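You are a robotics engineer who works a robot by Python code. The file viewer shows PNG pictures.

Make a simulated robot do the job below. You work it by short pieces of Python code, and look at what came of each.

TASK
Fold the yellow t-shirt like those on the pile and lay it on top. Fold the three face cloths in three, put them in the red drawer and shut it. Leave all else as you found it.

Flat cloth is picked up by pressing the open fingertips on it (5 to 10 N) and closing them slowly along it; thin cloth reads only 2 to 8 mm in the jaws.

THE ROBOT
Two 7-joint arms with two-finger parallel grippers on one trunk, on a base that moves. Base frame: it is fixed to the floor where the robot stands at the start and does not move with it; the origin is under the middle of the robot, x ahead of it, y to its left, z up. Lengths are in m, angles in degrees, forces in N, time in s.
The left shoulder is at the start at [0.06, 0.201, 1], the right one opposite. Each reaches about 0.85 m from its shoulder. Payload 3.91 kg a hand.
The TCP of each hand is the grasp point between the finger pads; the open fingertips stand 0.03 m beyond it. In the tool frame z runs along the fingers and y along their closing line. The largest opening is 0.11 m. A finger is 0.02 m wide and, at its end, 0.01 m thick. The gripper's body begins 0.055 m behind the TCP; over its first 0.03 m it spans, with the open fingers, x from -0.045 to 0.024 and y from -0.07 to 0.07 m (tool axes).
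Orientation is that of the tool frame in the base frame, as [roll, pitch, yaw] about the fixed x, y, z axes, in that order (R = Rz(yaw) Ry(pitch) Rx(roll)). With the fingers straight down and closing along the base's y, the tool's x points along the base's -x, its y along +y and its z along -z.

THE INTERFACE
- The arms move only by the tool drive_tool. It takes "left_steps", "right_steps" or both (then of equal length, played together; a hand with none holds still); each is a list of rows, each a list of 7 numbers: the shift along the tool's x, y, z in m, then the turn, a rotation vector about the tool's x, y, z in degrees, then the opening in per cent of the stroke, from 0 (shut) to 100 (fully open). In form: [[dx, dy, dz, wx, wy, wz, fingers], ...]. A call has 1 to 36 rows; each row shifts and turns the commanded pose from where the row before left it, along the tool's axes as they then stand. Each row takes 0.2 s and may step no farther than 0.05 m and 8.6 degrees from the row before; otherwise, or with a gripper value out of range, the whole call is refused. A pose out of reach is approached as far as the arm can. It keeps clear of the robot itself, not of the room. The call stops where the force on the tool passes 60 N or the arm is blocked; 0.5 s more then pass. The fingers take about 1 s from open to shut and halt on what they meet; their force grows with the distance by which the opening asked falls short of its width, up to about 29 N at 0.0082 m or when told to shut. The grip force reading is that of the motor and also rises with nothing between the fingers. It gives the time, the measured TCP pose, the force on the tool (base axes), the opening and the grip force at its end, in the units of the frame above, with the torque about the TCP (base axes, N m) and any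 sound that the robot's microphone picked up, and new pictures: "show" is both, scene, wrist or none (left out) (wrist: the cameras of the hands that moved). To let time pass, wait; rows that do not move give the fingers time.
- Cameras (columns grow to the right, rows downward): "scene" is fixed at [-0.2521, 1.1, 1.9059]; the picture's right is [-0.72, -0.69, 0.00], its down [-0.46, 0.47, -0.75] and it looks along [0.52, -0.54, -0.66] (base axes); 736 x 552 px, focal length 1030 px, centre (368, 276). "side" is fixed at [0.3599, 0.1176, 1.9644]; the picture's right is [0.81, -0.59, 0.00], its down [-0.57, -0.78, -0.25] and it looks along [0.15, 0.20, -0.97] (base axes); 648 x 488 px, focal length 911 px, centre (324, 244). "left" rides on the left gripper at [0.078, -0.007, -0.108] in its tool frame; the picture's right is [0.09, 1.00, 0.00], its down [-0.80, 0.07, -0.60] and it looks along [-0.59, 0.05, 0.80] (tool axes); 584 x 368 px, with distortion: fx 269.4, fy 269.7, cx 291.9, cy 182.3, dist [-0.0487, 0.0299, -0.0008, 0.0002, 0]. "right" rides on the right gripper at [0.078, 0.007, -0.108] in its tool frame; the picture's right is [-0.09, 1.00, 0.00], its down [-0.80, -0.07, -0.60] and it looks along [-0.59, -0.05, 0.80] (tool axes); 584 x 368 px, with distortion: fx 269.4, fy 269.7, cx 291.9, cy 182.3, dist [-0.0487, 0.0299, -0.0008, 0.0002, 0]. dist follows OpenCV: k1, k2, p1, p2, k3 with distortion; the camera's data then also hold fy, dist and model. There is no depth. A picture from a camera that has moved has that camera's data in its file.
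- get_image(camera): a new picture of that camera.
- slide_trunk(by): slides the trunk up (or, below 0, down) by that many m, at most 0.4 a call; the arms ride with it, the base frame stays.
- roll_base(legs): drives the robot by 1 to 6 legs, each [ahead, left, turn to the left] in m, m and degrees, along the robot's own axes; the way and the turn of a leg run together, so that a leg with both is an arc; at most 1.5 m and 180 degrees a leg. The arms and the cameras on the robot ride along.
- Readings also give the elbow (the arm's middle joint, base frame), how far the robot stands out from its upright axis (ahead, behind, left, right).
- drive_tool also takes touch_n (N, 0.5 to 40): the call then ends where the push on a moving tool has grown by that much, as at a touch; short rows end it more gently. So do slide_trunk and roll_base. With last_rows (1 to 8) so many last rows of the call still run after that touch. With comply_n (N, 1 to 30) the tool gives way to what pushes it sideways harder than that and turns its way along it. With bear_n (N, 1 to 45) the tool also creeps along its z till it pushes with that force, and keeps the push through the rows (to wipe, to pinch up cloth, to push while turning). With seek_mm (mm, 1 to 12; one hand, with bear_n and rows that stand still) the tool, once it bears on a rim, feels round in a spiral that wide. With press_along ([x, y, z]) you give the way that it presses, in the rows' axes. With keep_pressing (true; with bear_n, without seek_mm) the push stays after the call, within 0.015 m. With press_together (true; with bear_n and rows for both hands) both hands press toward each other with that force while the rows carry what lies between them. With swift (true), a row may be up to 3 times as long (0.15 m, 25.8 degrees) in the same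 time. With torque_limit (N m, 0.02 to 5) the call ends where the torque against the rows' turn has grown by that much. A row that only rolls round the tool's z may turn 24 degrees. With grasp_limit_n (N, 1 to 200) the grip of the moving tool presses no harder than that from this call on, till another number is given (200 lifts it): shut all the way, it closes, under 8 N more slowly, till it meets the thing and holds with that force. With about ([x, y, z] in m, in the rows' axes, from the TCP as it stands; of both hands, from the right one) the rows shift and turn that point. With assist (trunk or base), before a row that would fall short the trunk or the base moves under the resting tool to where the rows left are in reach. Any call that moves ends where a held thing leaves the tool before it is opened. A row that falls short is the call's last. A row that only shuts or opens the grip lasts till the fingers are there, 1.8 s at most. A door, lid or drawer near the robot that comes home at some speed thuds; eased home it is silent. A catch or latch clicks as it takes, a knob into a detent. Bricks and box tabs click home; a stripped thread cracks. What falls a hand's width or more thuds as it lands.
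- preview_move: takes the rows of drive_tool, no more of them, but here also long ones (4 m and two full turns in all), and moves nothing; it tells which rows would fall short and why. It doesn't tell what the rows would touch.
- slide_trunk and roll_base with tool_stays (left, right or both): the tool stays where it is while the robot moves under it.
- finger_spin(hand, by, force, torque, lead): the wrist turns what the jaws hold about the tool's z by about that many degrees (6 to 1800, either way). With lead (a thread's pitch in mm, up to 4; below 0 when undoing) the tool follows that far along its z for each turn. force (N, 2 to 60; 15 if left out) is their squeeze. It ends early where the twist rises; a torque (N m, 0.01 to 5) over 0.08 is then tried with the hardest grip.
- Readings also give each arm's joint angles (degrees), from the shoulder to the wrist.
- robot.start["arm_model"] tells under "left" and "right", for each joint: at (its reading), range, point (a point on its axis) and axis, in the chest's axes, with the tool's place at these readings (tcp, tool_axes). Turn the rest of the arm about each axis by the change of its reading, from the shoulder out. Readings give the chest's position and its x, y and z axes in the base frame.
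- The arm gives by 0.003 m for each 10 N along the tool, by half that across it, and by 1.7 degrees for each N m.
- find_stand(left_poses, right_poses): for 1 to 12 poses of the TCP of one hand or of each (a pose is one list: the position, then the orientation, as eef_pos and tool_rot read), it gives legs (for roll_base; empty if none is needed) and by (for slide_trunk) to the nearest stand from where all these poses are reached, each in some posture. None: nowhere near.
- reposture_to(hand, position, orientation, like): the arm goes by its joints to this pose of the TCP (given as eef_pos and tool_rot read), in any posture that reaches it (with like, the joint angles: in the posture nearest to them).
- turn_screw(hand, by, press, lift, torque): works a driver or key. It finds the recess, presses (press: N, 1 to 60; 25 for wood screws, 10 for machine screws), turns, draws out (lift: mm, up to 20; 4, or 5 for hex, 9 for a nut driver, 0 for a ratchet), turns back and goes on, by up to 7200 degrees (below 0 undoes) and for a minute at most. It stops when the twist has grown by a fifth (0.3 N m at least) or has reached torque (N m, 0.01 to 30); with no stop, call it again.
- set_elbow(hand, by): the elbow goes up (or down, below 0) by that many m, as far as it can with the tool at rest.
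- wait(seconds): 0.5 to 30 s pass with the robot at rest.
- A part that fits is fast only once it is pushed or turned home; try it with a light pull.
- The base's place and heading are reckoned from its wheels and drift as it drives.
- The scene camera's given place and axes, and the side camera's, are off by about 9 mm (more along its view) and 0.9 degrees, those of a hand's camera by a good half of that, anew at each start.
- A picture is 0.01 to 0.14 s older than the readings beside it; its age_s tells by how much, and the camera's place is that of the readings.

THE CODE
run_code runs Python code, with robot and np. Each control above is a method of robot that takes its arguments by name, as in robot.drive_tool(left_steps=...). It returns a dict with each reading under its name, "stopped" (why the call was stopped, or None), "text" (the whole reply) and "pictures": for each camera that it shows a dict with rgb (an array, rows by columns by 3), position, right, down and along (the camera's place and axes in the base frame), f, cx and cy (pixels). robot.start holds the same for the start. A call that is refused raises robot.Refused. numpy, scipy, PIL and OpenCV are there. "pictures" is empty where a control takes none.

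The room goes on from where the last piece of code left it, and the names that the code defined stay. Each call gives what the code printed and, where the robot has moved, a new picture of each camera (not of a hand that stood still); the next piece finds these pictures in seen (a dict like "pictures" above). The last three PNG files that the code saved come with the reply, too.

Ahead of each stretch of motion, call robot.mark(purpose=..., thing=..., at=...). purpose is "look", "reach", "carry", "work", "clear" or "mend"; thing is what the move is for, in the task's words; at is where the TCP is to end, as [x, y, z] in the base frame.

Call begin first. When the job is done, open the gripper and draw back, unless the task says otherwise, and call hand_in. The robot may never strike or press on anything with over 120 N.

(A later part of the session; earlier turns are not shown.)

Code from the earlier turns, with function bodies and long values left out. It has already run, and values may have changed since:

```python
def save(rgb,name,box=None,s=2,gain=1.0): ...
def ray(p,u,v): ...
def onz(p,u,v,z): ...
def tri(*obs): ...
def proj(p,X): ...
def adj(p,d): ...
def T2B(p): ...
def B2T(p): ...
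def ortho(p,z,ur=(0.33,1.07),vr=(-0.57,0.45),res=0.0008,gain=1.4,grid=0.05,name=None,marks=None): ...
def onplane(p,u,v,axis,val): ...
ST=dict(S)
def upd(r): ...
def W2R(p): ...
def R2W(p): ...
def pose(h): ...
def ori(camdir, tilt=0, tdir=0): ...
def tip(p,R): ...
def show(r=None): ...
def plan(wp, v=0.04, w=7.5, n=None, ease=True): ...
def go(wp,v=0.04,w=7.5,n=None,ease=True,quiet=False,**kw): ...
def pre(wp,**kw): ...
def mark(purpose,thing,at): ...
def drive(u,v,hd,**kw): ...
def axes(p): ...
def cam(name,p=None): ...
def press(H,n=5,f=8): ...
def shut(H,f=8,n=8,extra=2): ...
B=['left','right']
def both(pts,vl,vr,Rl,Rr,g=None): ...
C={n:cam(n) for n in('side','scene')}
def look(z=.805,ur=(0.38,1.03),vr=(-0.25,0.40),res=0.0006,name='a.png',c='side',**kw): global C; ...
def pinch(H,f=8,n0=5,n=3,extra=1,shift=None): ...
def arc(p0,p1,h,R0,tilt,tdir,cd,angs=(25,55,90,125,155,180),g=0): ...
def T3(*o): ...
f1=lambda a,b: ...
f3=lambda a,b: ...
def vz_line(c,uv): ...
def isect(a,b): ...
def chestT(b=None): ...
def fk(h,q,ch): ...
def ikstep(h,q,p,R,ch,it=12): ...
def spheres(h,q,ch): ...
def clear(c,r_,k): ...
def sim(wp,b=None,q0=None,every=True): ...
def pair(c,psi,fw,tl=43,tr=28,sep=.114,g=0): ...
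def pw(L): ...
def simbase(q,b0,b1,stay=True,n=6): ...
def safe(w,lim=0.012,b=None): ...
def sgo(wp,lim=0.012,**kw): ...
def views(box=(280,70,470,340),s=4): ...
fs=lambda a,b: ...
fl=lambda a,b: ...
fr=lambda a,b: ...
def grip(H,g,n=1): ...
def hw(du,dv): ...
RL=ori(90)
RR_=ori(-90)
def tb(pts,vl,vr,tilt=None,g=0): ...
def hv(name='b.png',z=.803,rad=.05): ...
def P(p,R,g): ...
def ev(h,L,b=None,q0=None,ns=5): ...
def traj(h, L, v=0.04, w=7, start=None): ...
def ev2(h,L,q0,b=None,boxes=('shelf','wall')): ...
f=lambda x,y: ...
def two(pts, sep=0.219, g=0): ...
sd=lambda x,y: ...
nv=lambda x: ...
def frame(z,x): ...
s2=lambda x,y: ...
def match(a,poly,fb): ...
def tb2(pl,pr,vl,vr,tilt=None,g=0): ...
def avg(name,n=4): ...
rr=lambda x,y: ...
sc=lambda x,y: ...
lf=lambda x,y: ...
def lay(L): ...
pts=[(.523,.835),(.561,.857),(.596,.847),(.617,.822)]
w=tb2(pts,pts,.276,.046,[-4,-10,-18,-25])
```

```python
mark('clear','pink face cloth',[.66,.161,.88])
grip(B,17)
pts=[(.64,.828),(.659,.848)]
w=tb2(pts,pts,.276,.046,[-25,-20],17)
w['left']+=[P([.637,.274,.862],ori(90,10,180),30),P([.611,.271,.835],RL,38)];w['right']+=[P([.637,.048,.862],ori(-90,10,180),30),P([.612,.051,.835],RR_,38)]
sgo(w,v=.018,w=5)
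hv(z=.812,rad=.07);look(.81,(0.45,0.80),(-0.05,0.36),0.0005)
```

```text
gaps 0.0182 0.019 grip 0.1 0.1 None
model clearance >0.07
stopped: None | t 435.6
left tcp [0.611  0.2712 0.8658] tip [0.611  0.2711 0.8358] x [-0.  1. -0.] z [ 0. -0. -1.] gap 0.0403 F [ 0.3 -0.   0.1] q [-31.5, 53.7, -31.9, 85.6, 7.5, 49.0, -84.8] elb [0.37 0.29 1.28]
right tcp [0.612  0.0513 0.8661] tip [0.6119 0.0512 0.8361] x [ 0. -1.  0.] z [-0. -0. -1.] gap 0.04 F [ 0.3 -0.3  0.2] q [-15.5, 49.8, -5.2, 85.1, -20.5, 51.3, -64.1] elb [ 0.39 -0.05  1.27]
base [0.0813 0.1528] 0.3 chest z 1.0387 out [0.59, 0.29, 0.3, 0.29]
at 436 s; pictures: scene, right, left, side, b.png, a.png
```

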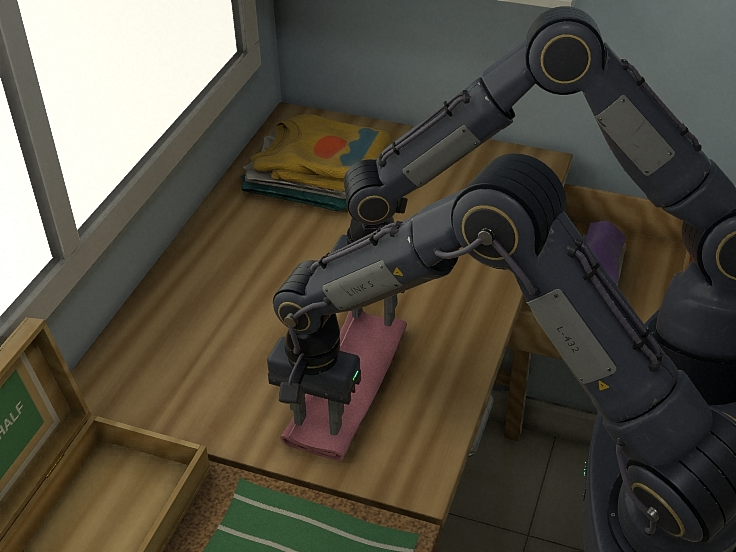

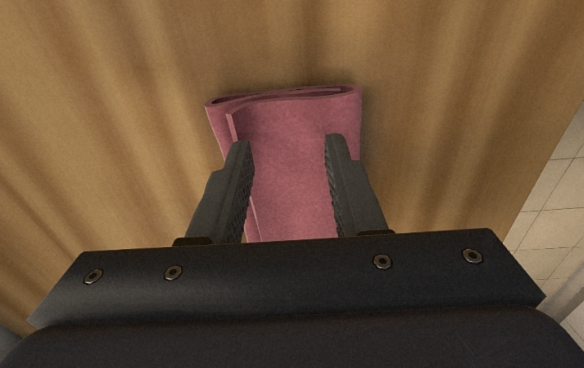

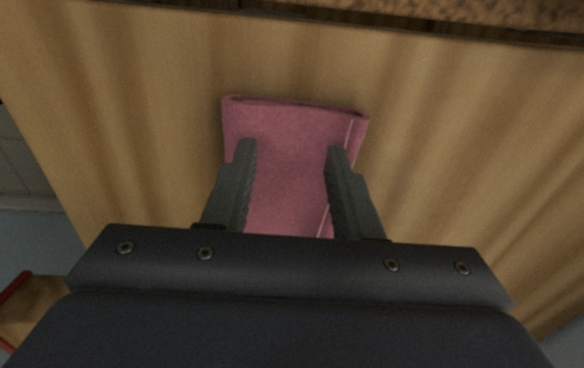

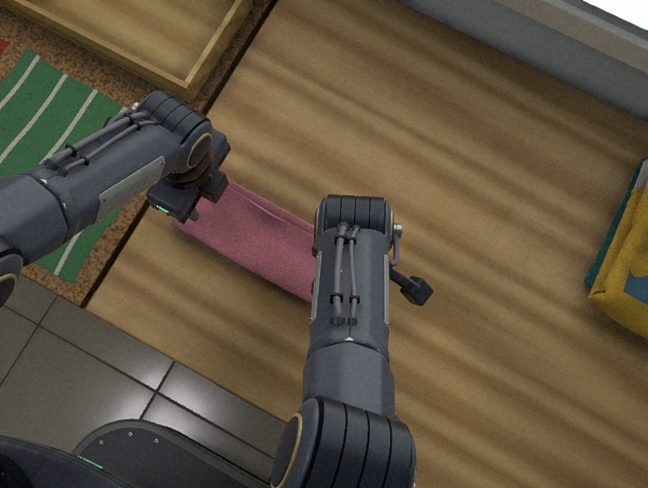

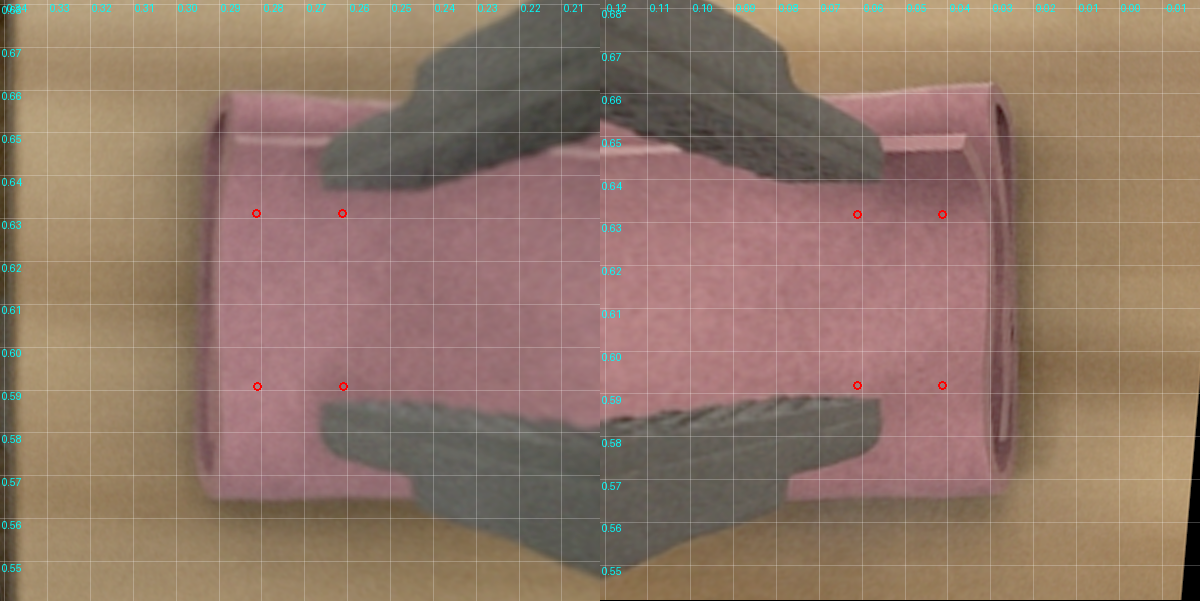

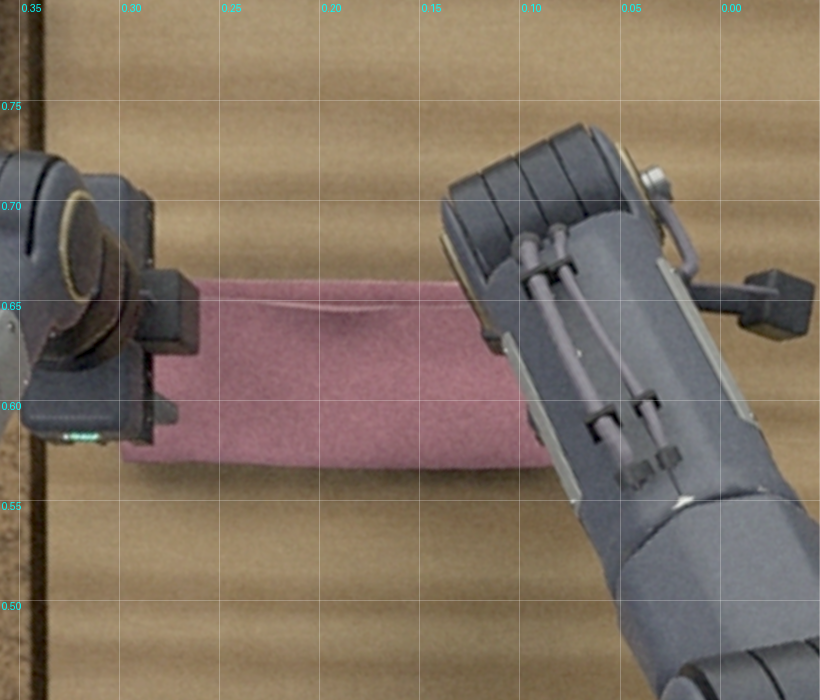

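```python
mark('reach','pink face cloth',[.612,.16,.84])
go({'left':[P([.611,.269,.813],RL,38)],'right':[P([.612,.051,.813],RR_,38)]},v=.012,quiet=True)
pinch(B,8,5,4)
save(avg('left')['rgb'],'b.png',(190,70,400,220),4,1.8);save(avg('right')['rgb'],'c.png',(190,70,400,220),4,1.6)
```

```text
stopped: None | t 440.2
left tcp [0.6116 0.2685 0.8421] tip [0.6117 0.2685 0.8121] x [-0.  1. -0.] z [ 0.  0. -1.] gap 0.0097 F [ 1.  -0.3  8.1] q [-30.2, 56.5, -30.7, 85.4, 7.6, 46.3, -84.5] elb [0.38 0.29 1.26]
right tcp [0.6128 0.0518 0.8402] tip [0.6129 0.0517 0.8102] x [ 0. -1.  0.] z [ 0. -0. -1.] gap 0.0094 F [-1.3  0.   8.5] q [-14.6, 52.7, -5.4, 85.1, -21.1, 47.9, -63.7] elb [ 0.4  -0.05  1.25]
base [0.0812 0.1527] 0.3 chest z 1.0387 out [0.59, 0.29, 0.3, 0.29]
grip 27.6 29.2
at 440 s; pictures: scene, right, left, side, b.png, c.png
```

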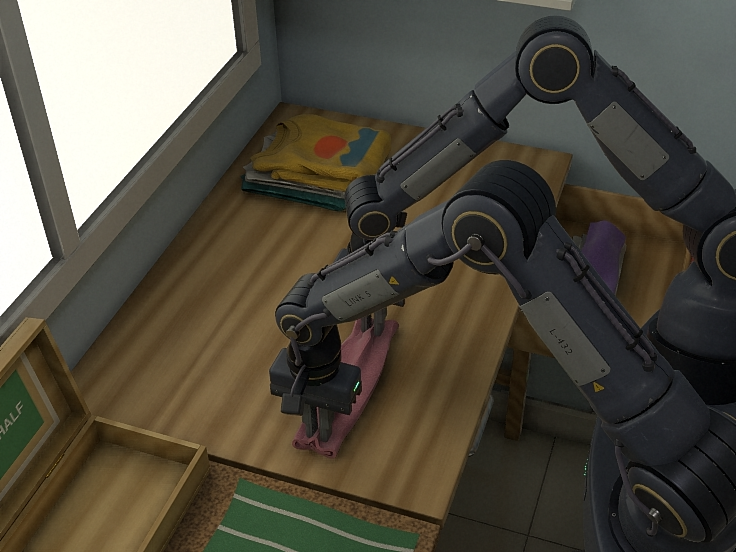

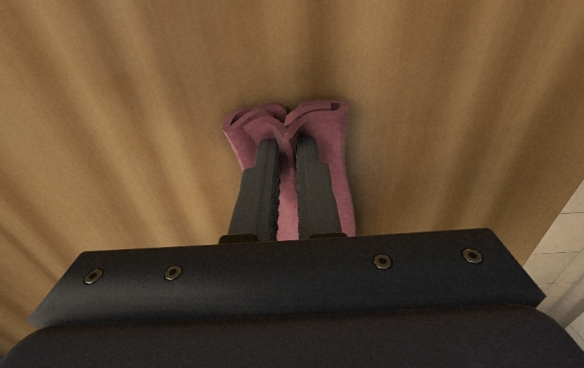

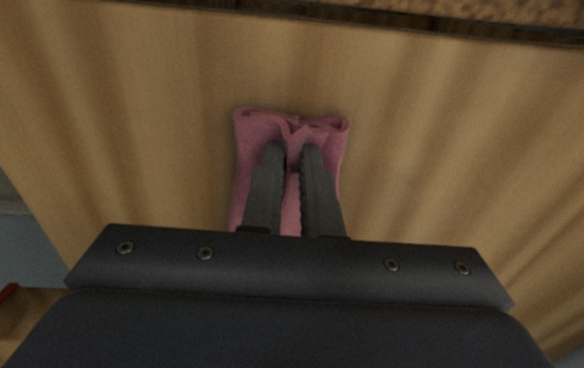

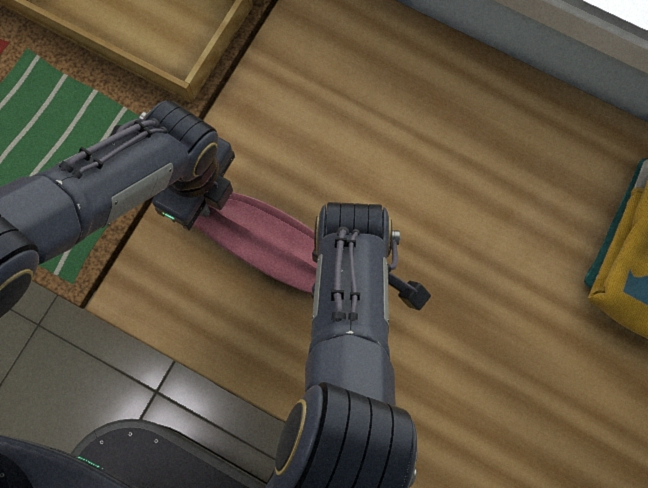

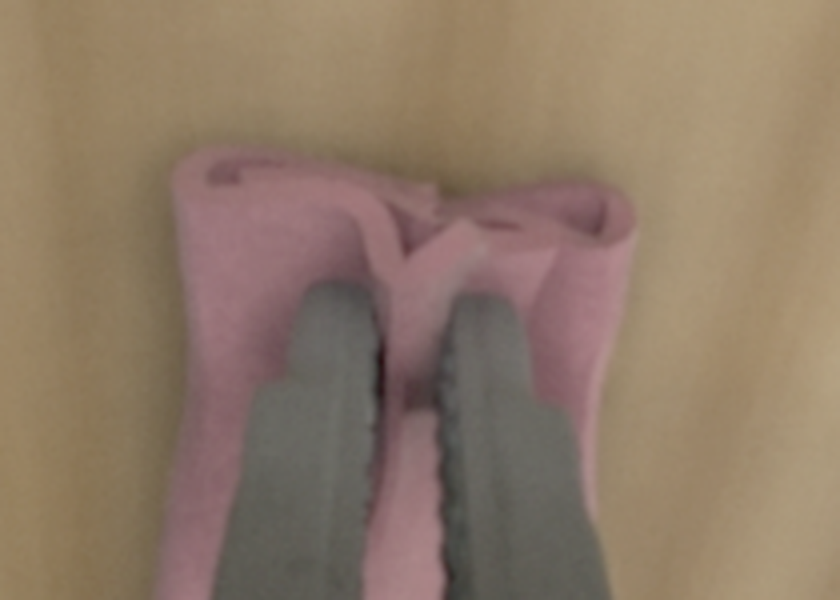

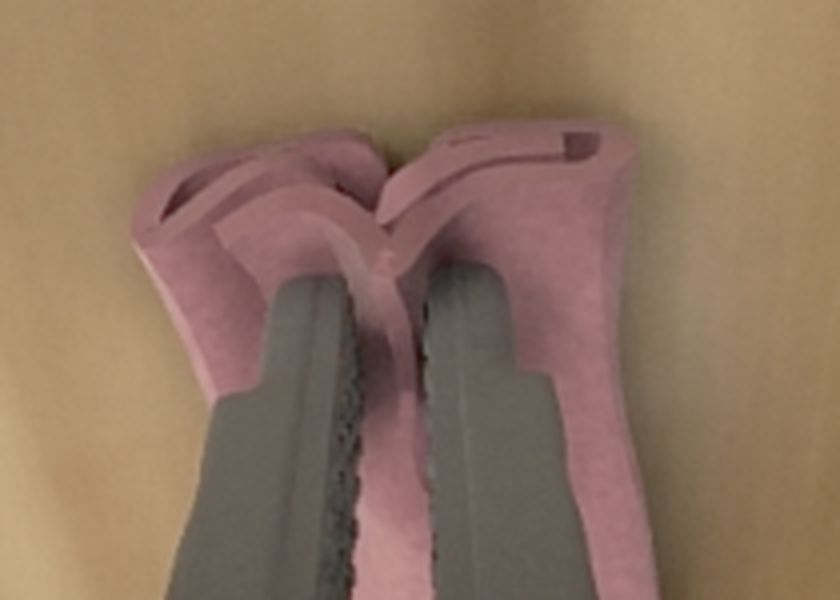

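```python
mark('carry','pink face cloth',[.23,-.273,.74])
sgo(two([(.612,.16,.875)],sep=.216),v=.018,quiet=True)
print(ST['left_finger_gap'],ST['right_finger_gap'])
save(avg('left',2)['rgb'],'b.png',(190,70,400,220),4,1.8);save(avg('right',2)['rgb'],'c.png',(190,70,400,220),4,1.6)
if min(ST['left_finger_gap'],ST['right_finger_gap'])>.007:
    drive(-.022,.1527,0.3)
```

```text
model clearance >0.07
0.0094 0.0092
stopped: None | t 443.6
left tcp [0.5091 0.2681 0.902 ] tip [0.509  0.2681 0.872 ] x [0. 1. 0.] z [-0.  0. -1.] gap 0.0094 F [ 0.4 -1.2 -0.1] q [-33.0, 50.4, -31.8, 83.9, 5.2, 54.5, -82.8] elb [0.26 0.3  1.29]
right tcp [0.5083 0.0505 0.9022] tip [0.5083 0.0507 0.8722] x [-0.   -1.   -0.01] z [ 0.    0.01 -1.  ] gap 0.0092 F [-0.1  0.3  0. ] q [-15.9, 46.0, -4.0, 84.3, -19.9, 55.9, -64.6] elb [ 0.27 -0.06  1.28]
base [-0.0198  0.1582] 0.2 chest z 1.0387 out [0.59, 0.29, 0.3, 0.29]
at 444 s; pictures: scene, right, left, side, b.png, c.png
```

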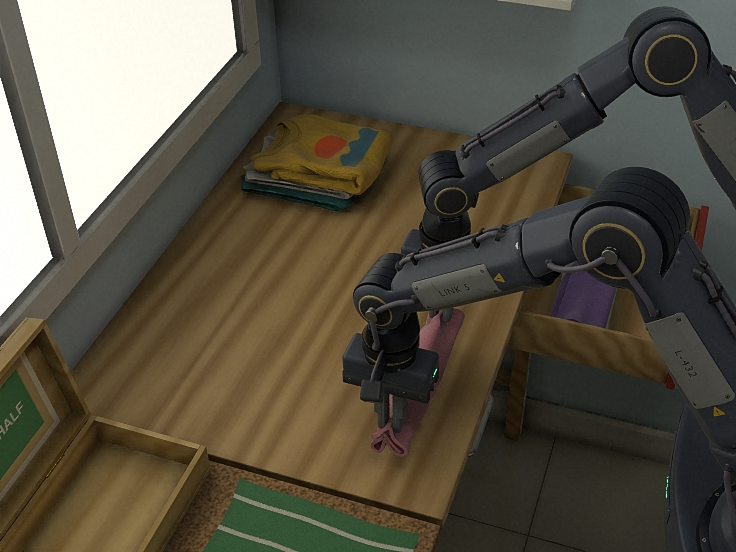

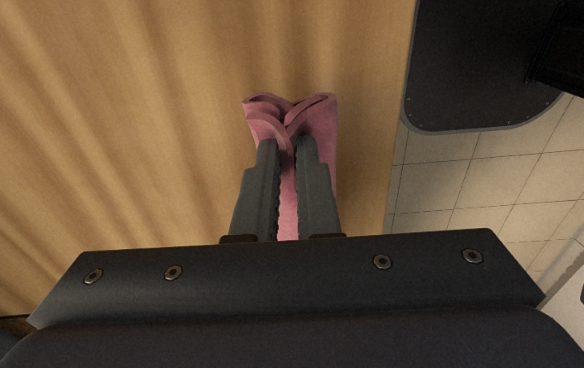

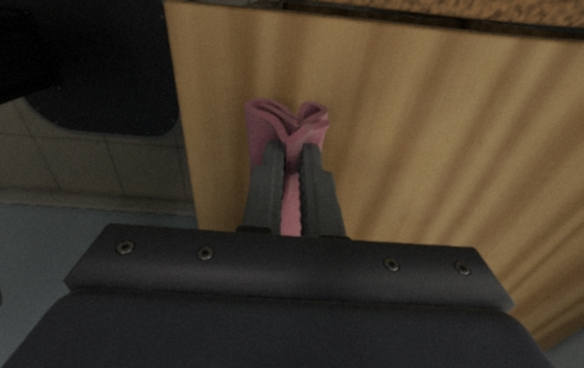

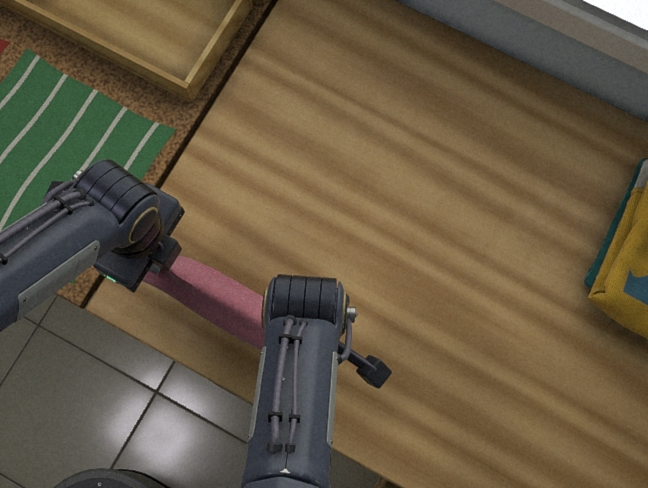

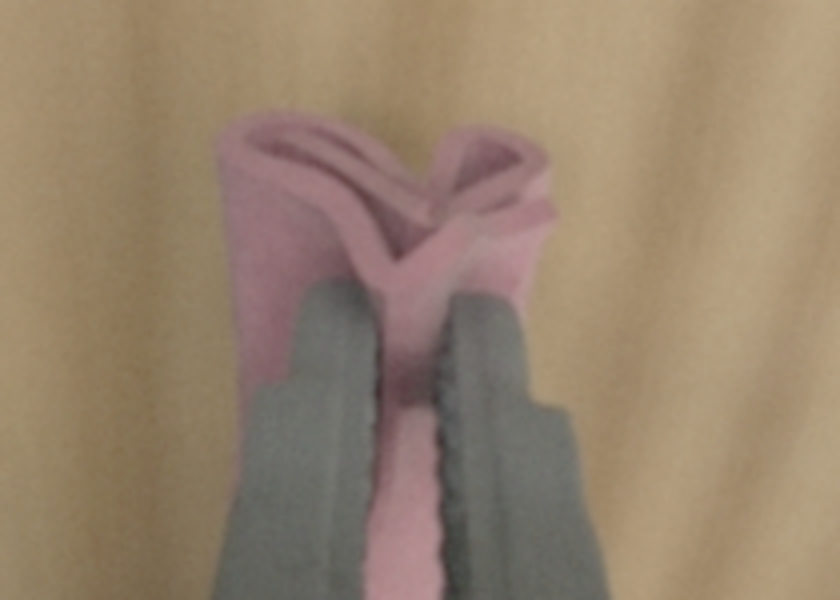

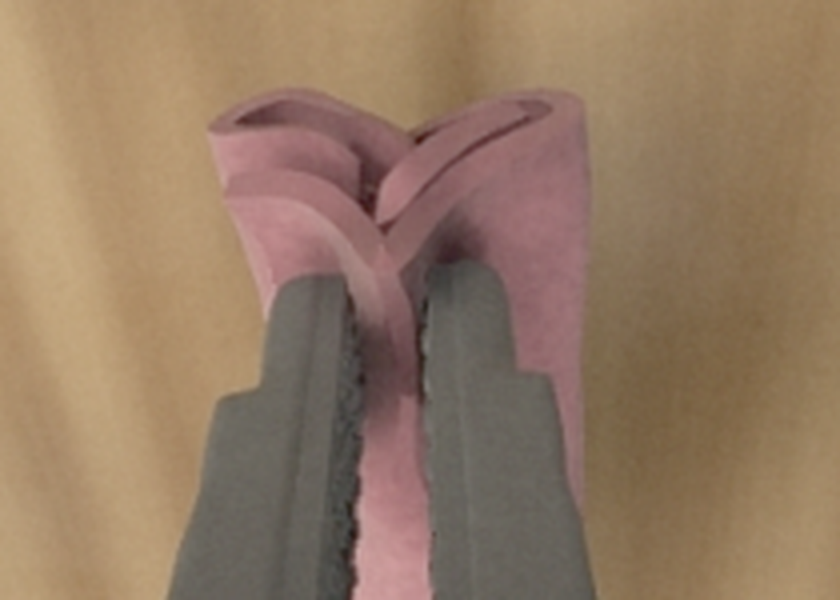

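```python
w=two([(.41,.055,.88),(.307,-.08,.88),(.243,-.22,.86),(.231,-.275,.80)],sep=.216)
sim(w)
mark('carry','pink face cloth',[.231,-.275,.74])
sgo(w,v=.025,lim=.005)
for c in B:C[c]=cam(c)
hv(z=.715,rad=.11)
print('front top inner edge',[onplane(C['left'],*q,2,.77).round(3) for q in[(200,60),(220,200)]])
```

```text
0 err 0.000 {} ('l', [-52, 47, -32, 98, 7, 49, -68], [0.19, 0.25, 1.32]) ('r', [-9, 28, -7, 109, -23, 47, -71], [0.19, -0.13, 1.33])
1 err 0.000 {} ('l', [-71, 53, -27, 97, 12, 50, -49], [0.13, 0.19, 1.32]) ('r', [9, 10, -14, 123, -24, 42, -95], [0.1, -0.17, 1.35])
2 err 0.000 {'arms': (0.05, 13, 1)} ('l', [-80, 69, -23, 75, 16, 58, -34], [0.1, 0.11, 1.26]) ('r', [32, 12, -21, 114, -13, 39, -133], [0.1, -0.19, 1.34])
3 err 0.000 {'wall': (0.03, 'r', 25), 'drawer': (0.046, 'r', 27), 'arms': (0.016, 12, 0)} ('l', [-80, 82, -21, 61, 18, 59, -30], [0.1, 0.07, 1.2]) ('r', [44, 24, -19, 107, -4, 33, -147], [0.14, -0.24, 1.3])
model clearance 0.016
stopped: None | t 449.6
left tcp [ 0.2309 -0.167   0.8302] tip [ 0.2309 -0.1671  0.8002] x [-0.  1. -0.] z [ 0. -0. -1.] gap 0.0094 F [ 0.6 -0.3  0.1] q [-79.1, 81.2, -20.2, 62.0, 16.7, 58.2, -29.0] elb [0.1  0.07 1.2 ]
right tcp [ 0.2304 -0.3823  0.8306] tip [ 0.2304 -0.3823  0.8006] x [-0. -1. -0.] z [ 0.  0. -1.] gap 0.0092 F [-0.1 -0.2  0.1] q [44.3, 23.3, -18.3, 107.1, -4.9, 33.2, -146.2] elb [ 0.13 -0.24  1.3 ]
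base [-0.0199  0.1582] 0.2 chest z 1.0385 out [0.31, 0.29, 0.29, 0.64]
front top inner edge [array([ 0.172, -0.126,  0.77 ]), array([ 0.177, -0.235,  0.77 ])]
at 450 s; pictures: scene, right, left, side, b.png
```

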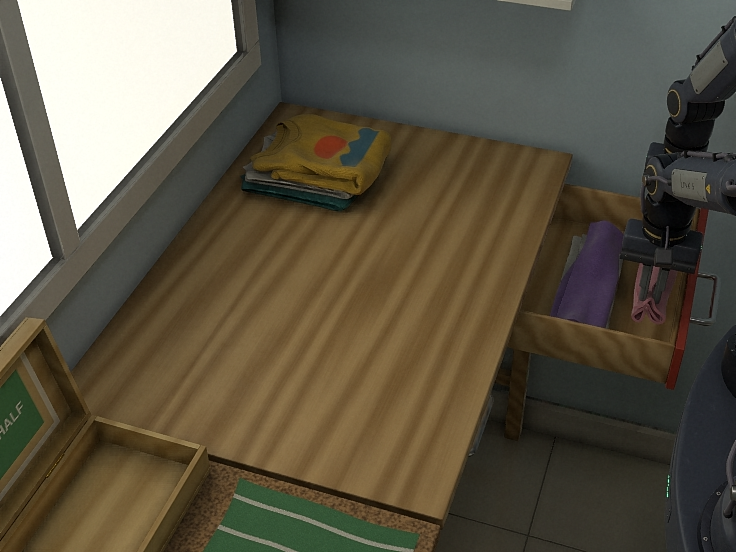

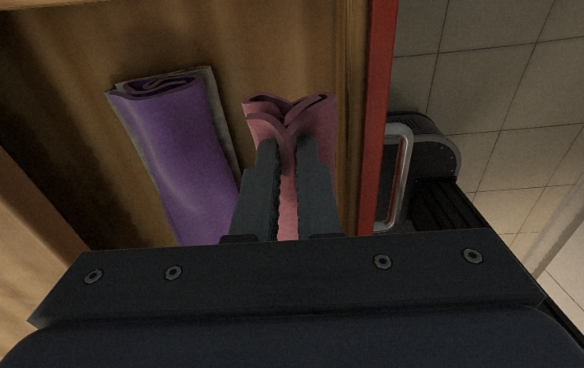

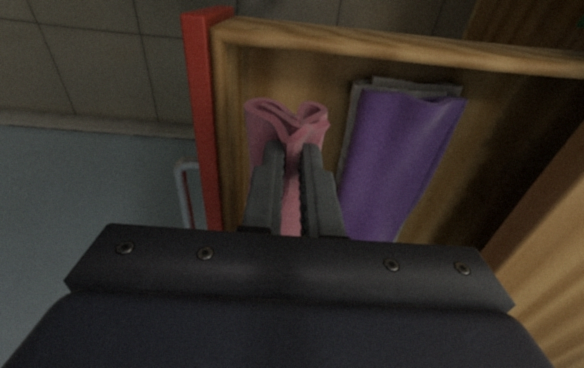

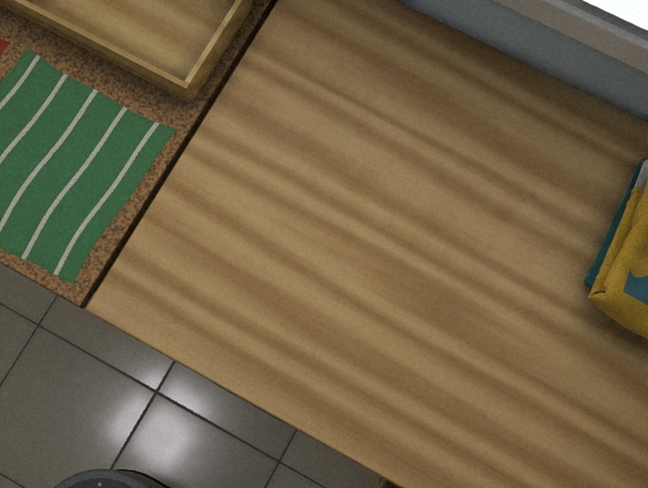

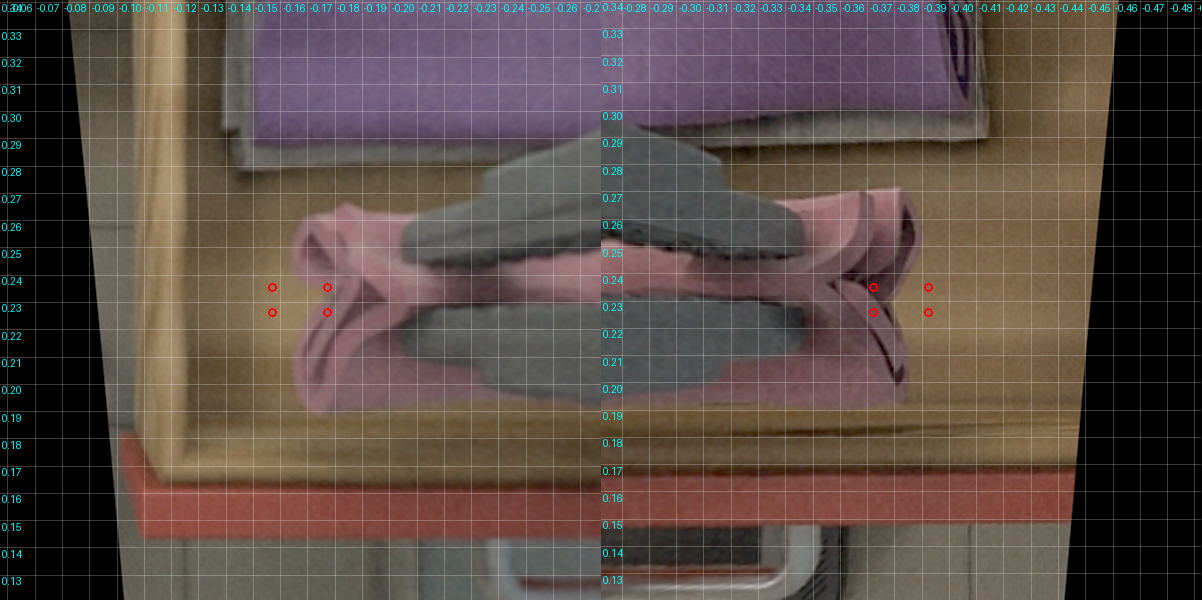

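```python
go(two([(.238,-.274,.77),(.239,-.274,.724)],sep=.217),v=.016,quiet=True)
r=go(two([(.239,-.274,.70)],sep=.219),v=.005,ease=False,touch_n=3)
save(avg('left',2)['rgb'],'b.png',(190,70,400,220),4,2.4);save(avg('right',2)['rgb'],'c.png',(190,70,400,220),4,2.2)
```

```text
stopped: stopped in row 5 (left hand): the force on the tool changed by as much as was asked; the commanded pose now lies on the row's line, as far along as the tool got | t 453.3
left tcp [ 0.2388 -0.1649  0.742 ] tip [ 0.2388 -0.165   0.712 ] x [ 0.01  1.   -0.  ] z [-0. -0. -1.] gap 0.0092 F [ 0.3 -1.1  0.5] q [-76.7, 91.3, -19.4, 59.1, 18.2, 50.8, -30.7] elb [0.11 0.05 1.14]
right tcp [ 0.2391 -0.3828  0.7405] tip [ 0.2391 -0.3829  0.7105] x [-0. -1.  0.] z [-0. -0. -1.] gap 0.0091 F [-0.1  0.3  0.4] q [48.0, 37.9, -16.2, 103.9, -0.7, 21.6, -148.5] elb [ 0.18 -0.28  1.24]
base [-0.0199  0.1582] 0.2 chest z 1.039 out [0.32, 0.29, 0.29, 0.64]
at 454 s; pictures: scene, right, left, side, b.png, c.png
```

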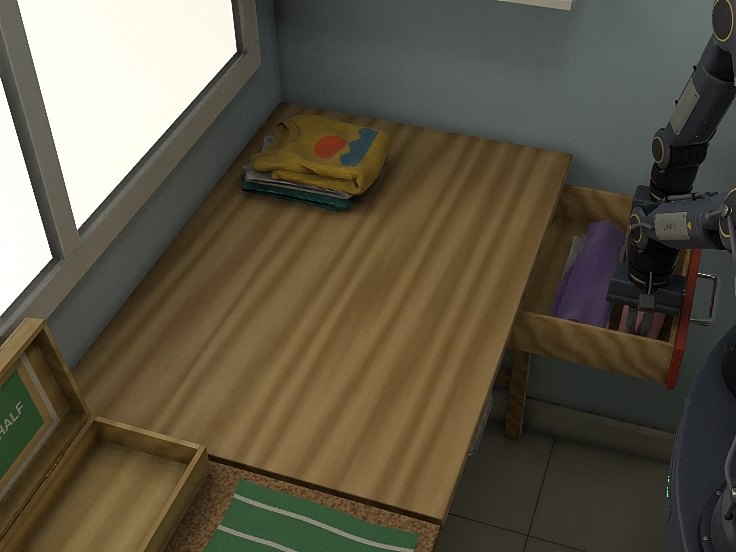

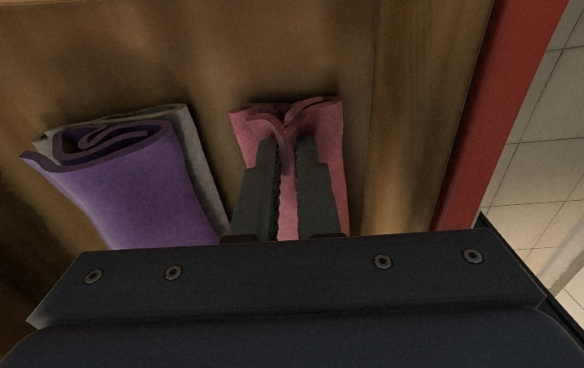

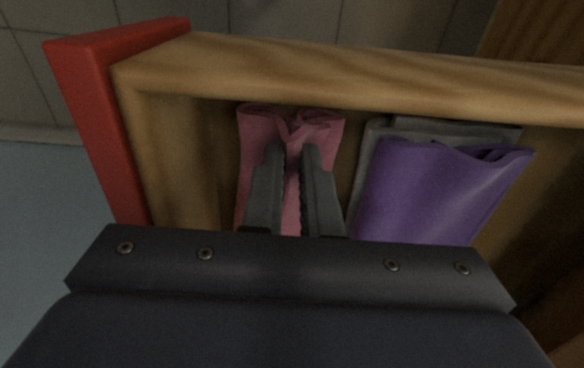

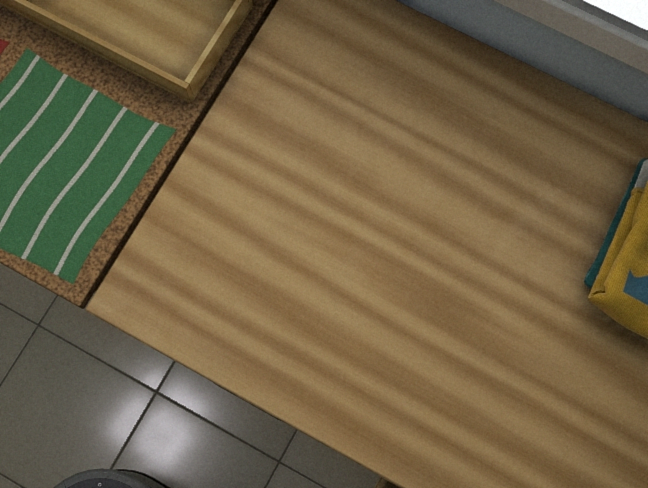

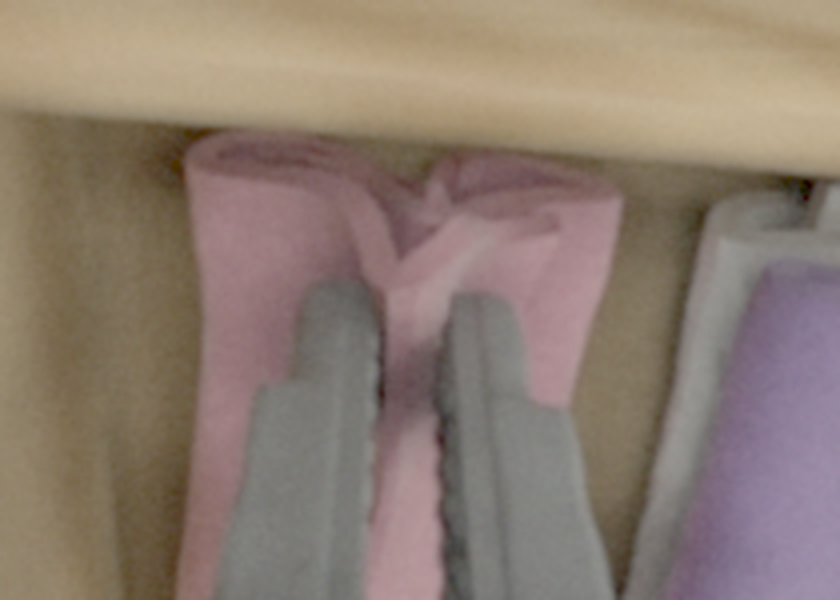

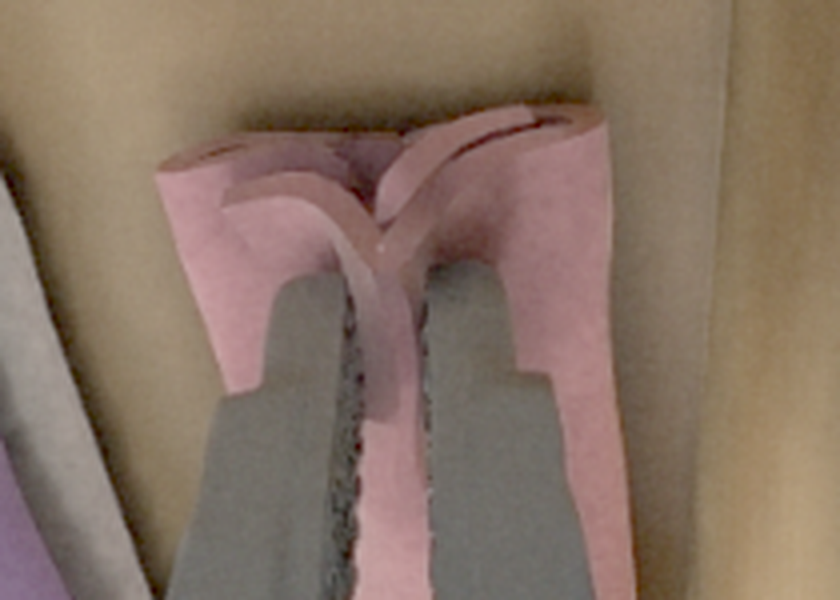

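```python
mark('clear','pink face cloth',[.239,-.274,.83])
go(two([(.239,-.274,.7085)],sep=.219,g=0),n=1,ease=False,quiet=True)
go(two([(.239,-.274,.7085)],sep=.219,g=38),n=4,ease=False,quiet=True)
grip(B,38)
go(two([(.239,-.274,.80)],sep=.219,g=38),v=.025)
save(avg('right')['rgb'],'c.png',(80,30,400,240),3.5,2.2)
hv(z=.712,rad=.11)
save(avg('scene')['rgb'],'a.png',(520,170,736,400),4.5,2.0)
```

```text
gaps 0.0413 0.0421 grip 0.1 0.2 None
stopped: None | t 457.7
left tcp [ 0.2395 -0.1645  0.83  ] tip [ 0.2396 -0.1645  0.8   ] x [-0.01  1.    0.  ] z [ 0.  0. -1.] gap 0.0413 F [ 0.2 -0.1  0. ] q [-78.1, 81.3, -20.1, 61.7, 15.9, 58.3, -29.1] elb [0.11 0.07 1.2 ]
right tcp [ 0.2385 -0.3823  0.8303] tip [ 0.2385 -0.3824  0.8003] x [ 0.   -1.    0.01] z [ 0.   -0.01 -1.  ] gap 0.0421 F [-0.3 -0.3  0.1] q [42.8, 24.0, -18.8, 106.4, -5.2, 33.1, -145.1] elb [ 0.14 -0.24  1.3 ]
base [-0.0199  0.1582] 0.2 chest z 1.039 out [0.32, 0.29, 0.29, 0.64]
at 458 s; pictures: scene, right, left, side, c.png, b.png, a.png
```

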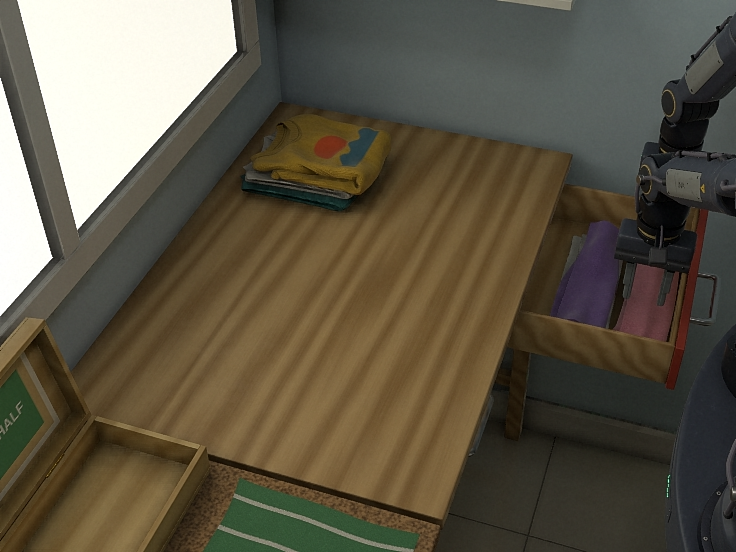

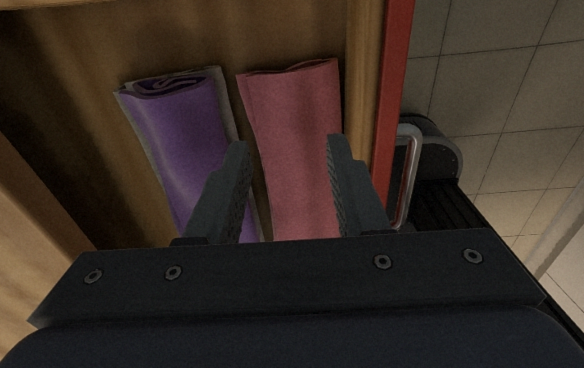

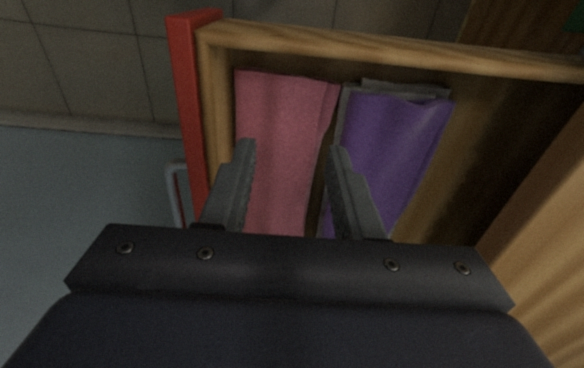

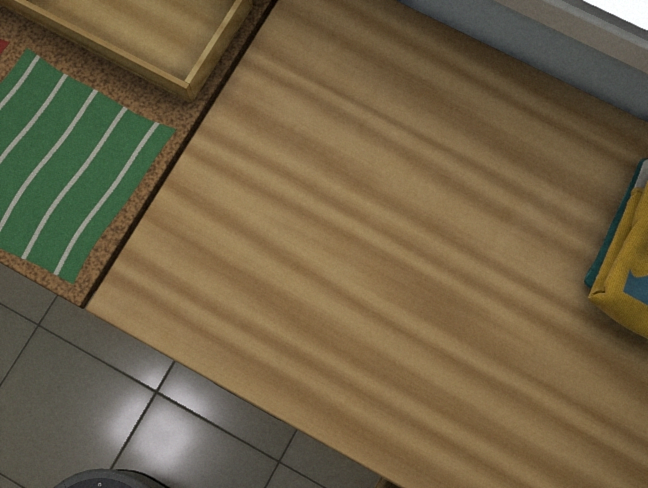

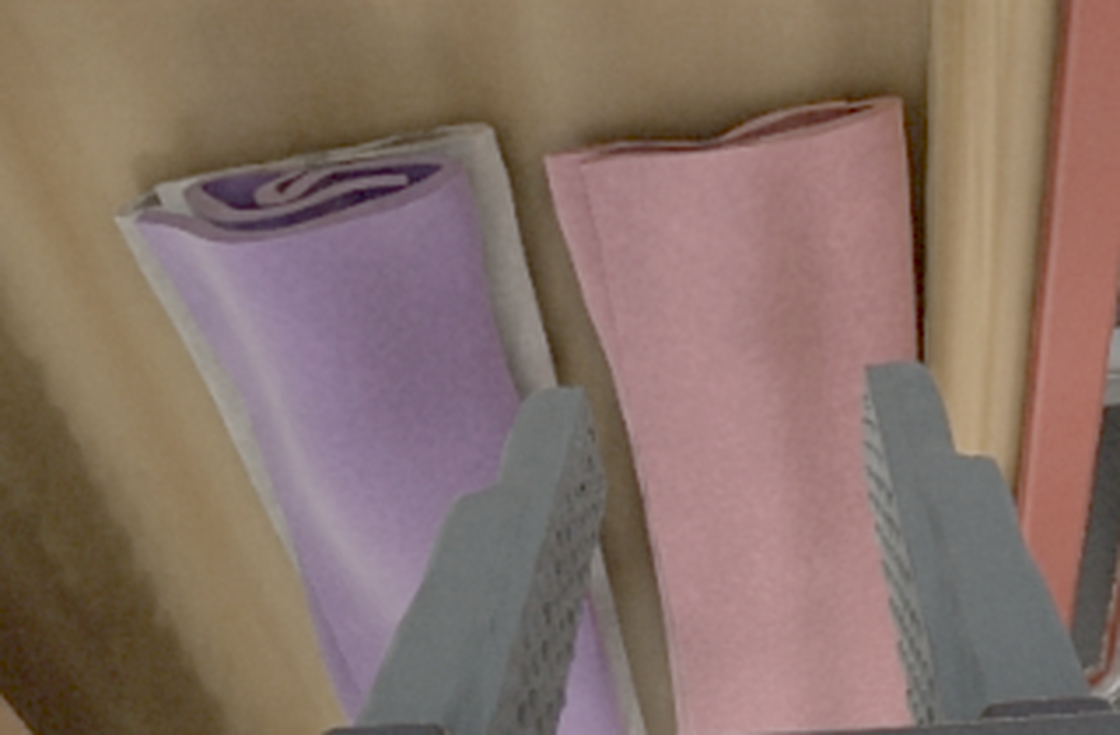

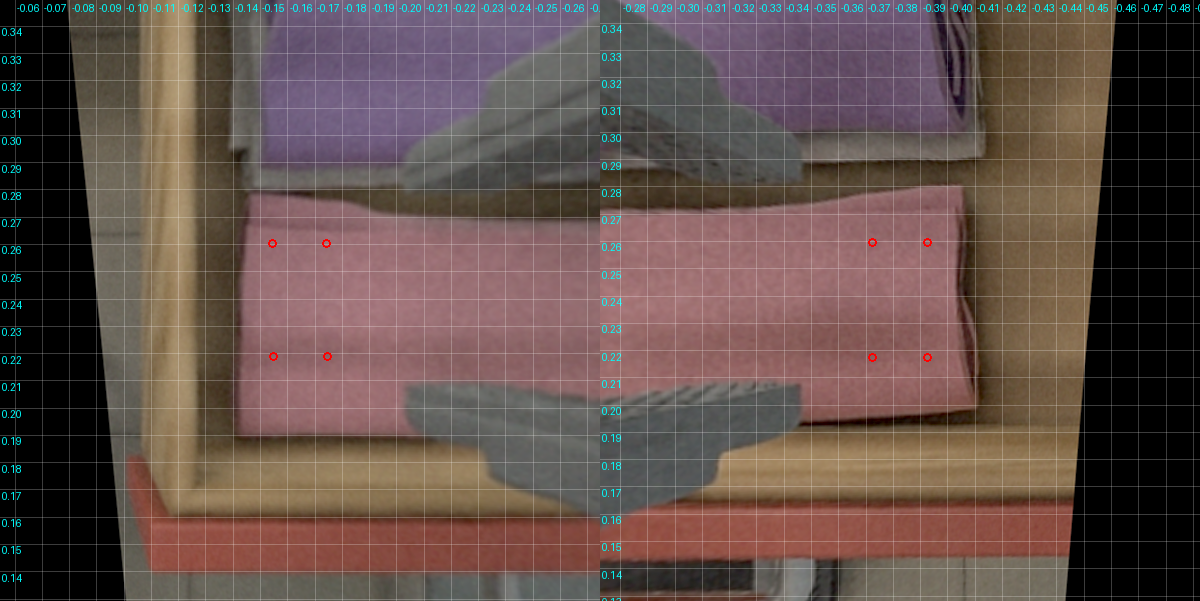

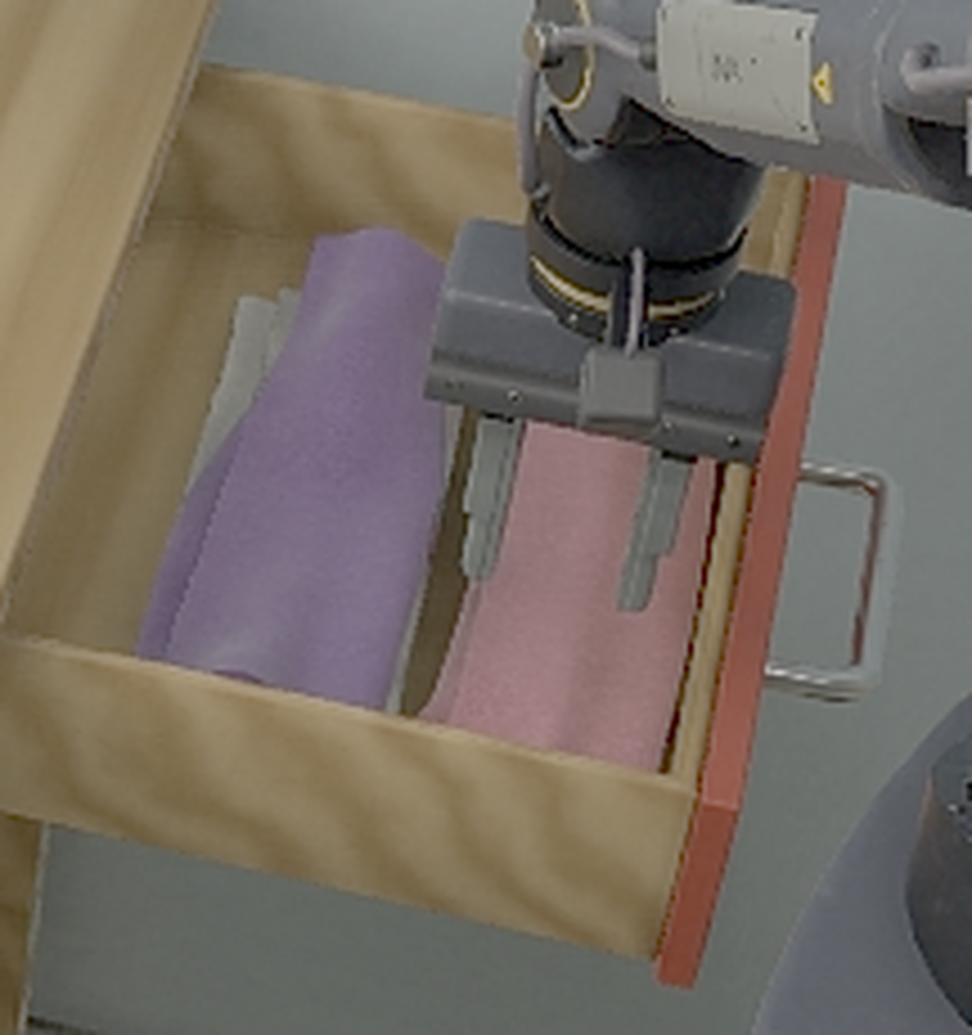

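```python
cs=cam('scene');cr=cam('right');cl=cam('left')
sc=lambda x,y:(cs,520+x/4.5,170+y/4.5);rr=lambda x,y:(cr,80+x/3.5,30+y/3.5)
print('purple top',T3(sc(380,228),rr(250,240)),'purple corner',T3(sc(317,237),rr(137,220)),'white corner',T3(sc(238,297),rr(117,218)))
print('handle',T3(sc(888,480),(cr,418,129)),T3(sc(865,688),(cl,169,166)))
print('front top corner',T3(sc(738,807),(cl,167,16)))
```

```text
purple top (array([ 0.3334, -0.4041,  0.7531]), [0.0003, 0.0003]) purple corner (array([ 0.3593, -0.4068,  0.7419]), [0.0019, 0.0019]) white corner (array([ 0.3859, -0.3994,  0.7096]), [0.0018, 0.0018])
handle (array([ 0.1274, -0.3492,  0.7225]), [0.0017, 0.0017]) (array([ 0.1216, -0.243 ,  0.7112]), [0.0002, 0.0002])
front top corner (array([ 0.1631, -0.1033,  0.7687]), [0.0012, 0.0012])
at 458 s; pictures: none, as the robot has not moved
```

```python
w={'right':[P([.27,-.384,.80],RR_,40),P([.315,-.386,.788],RR_,42),P([.33,-.386,.765],RR_,42)],
   'left':[P([.265,-.11,.86],RL,38),P([.33,.05,.925],RL,38),P([.33,.27,.95],RL,38)]}
sim(w)
mark('mend','purple face cloth',[.33,-.386,.77])
sgo(w,v=.035,lim=.01)
C['right']=avg('right');save(C['right']['rgb'],'c.png',(200,50,390,200),6,2.2)
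C['scene']=avg('scene');save(C['scene']['rgb'],'a.png',(540,170,700,340),6,2.0)
```

```text
0 err 0.000 {'wall': (0.029, 'r', 25), 'drawer': (0.046, 'r', 27), 'arms': (0.03, 12, 0)} ('r', [39, 27, -19, 102, -5, 36, -141], [0.16, -0.24, 1.29]) ('l', [-76, 69, -22, 74, 14, 59, -35], [0.11, 0.11, 1.26])
1 err 0.000 {'wall': (0.027, 'r', 25), 'drawer': (0.034, 'r', 27)} ('r', [36, 32, -18, 95, -5, 38, -137], [0.18, -0.25, 1.27]) ('l', [-68, 47, -28, 95, 8, 56, -50], [0.13, 0.22, 1.33])
2 err 0.000 {'wall': (0.027, 'r', 25), 'table': (0.056, 'r', 22), 'drawer': (0.011, 'r', 27)} ('r', [36, 37, -18, 93, -4, 36, -136], [0.2, -0.25, 1.25]) ('l', [-59, 21, -41, 117, -7, 53, -67], [0.1, 0.37, 1.37])
model clearance 0.027
stopped: None | t 461.4
left tcp [0.3324 0.2699 0.9799] tip [0.3323 0.2698 0.9499] x [ 0.  1. -0.] z [-0.01 -0.   -1.  ] gap 0.0413 F [ 0.3 -0.6  0.2] q [-59.7, 21.5, -42.3, 117.0, -5.6, 53.7, -68.2] elb [0.1  0.37 1.37]
right tcp [ 0.3301 -0.3871  0.7951] tip [ 0.3302 -0.387   0.7651] x [-0.01 -1.   -0.  ] z [ 0.  0. -1.] gap 0.0451 F [-0.3 -0.3  0.5] q [36.2, 36.9, -18.6, 92.5, -2.6, 36.4, -137.4] elb [ 0.2  -0.25  1.25]
base [-0.0199  0.1582] 0.2 chest z 1.0386 out [0.41, 0.29, 0.3, 0.65]
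at 461 s; pictures: scene, right, left, side, c.png, a.png
```

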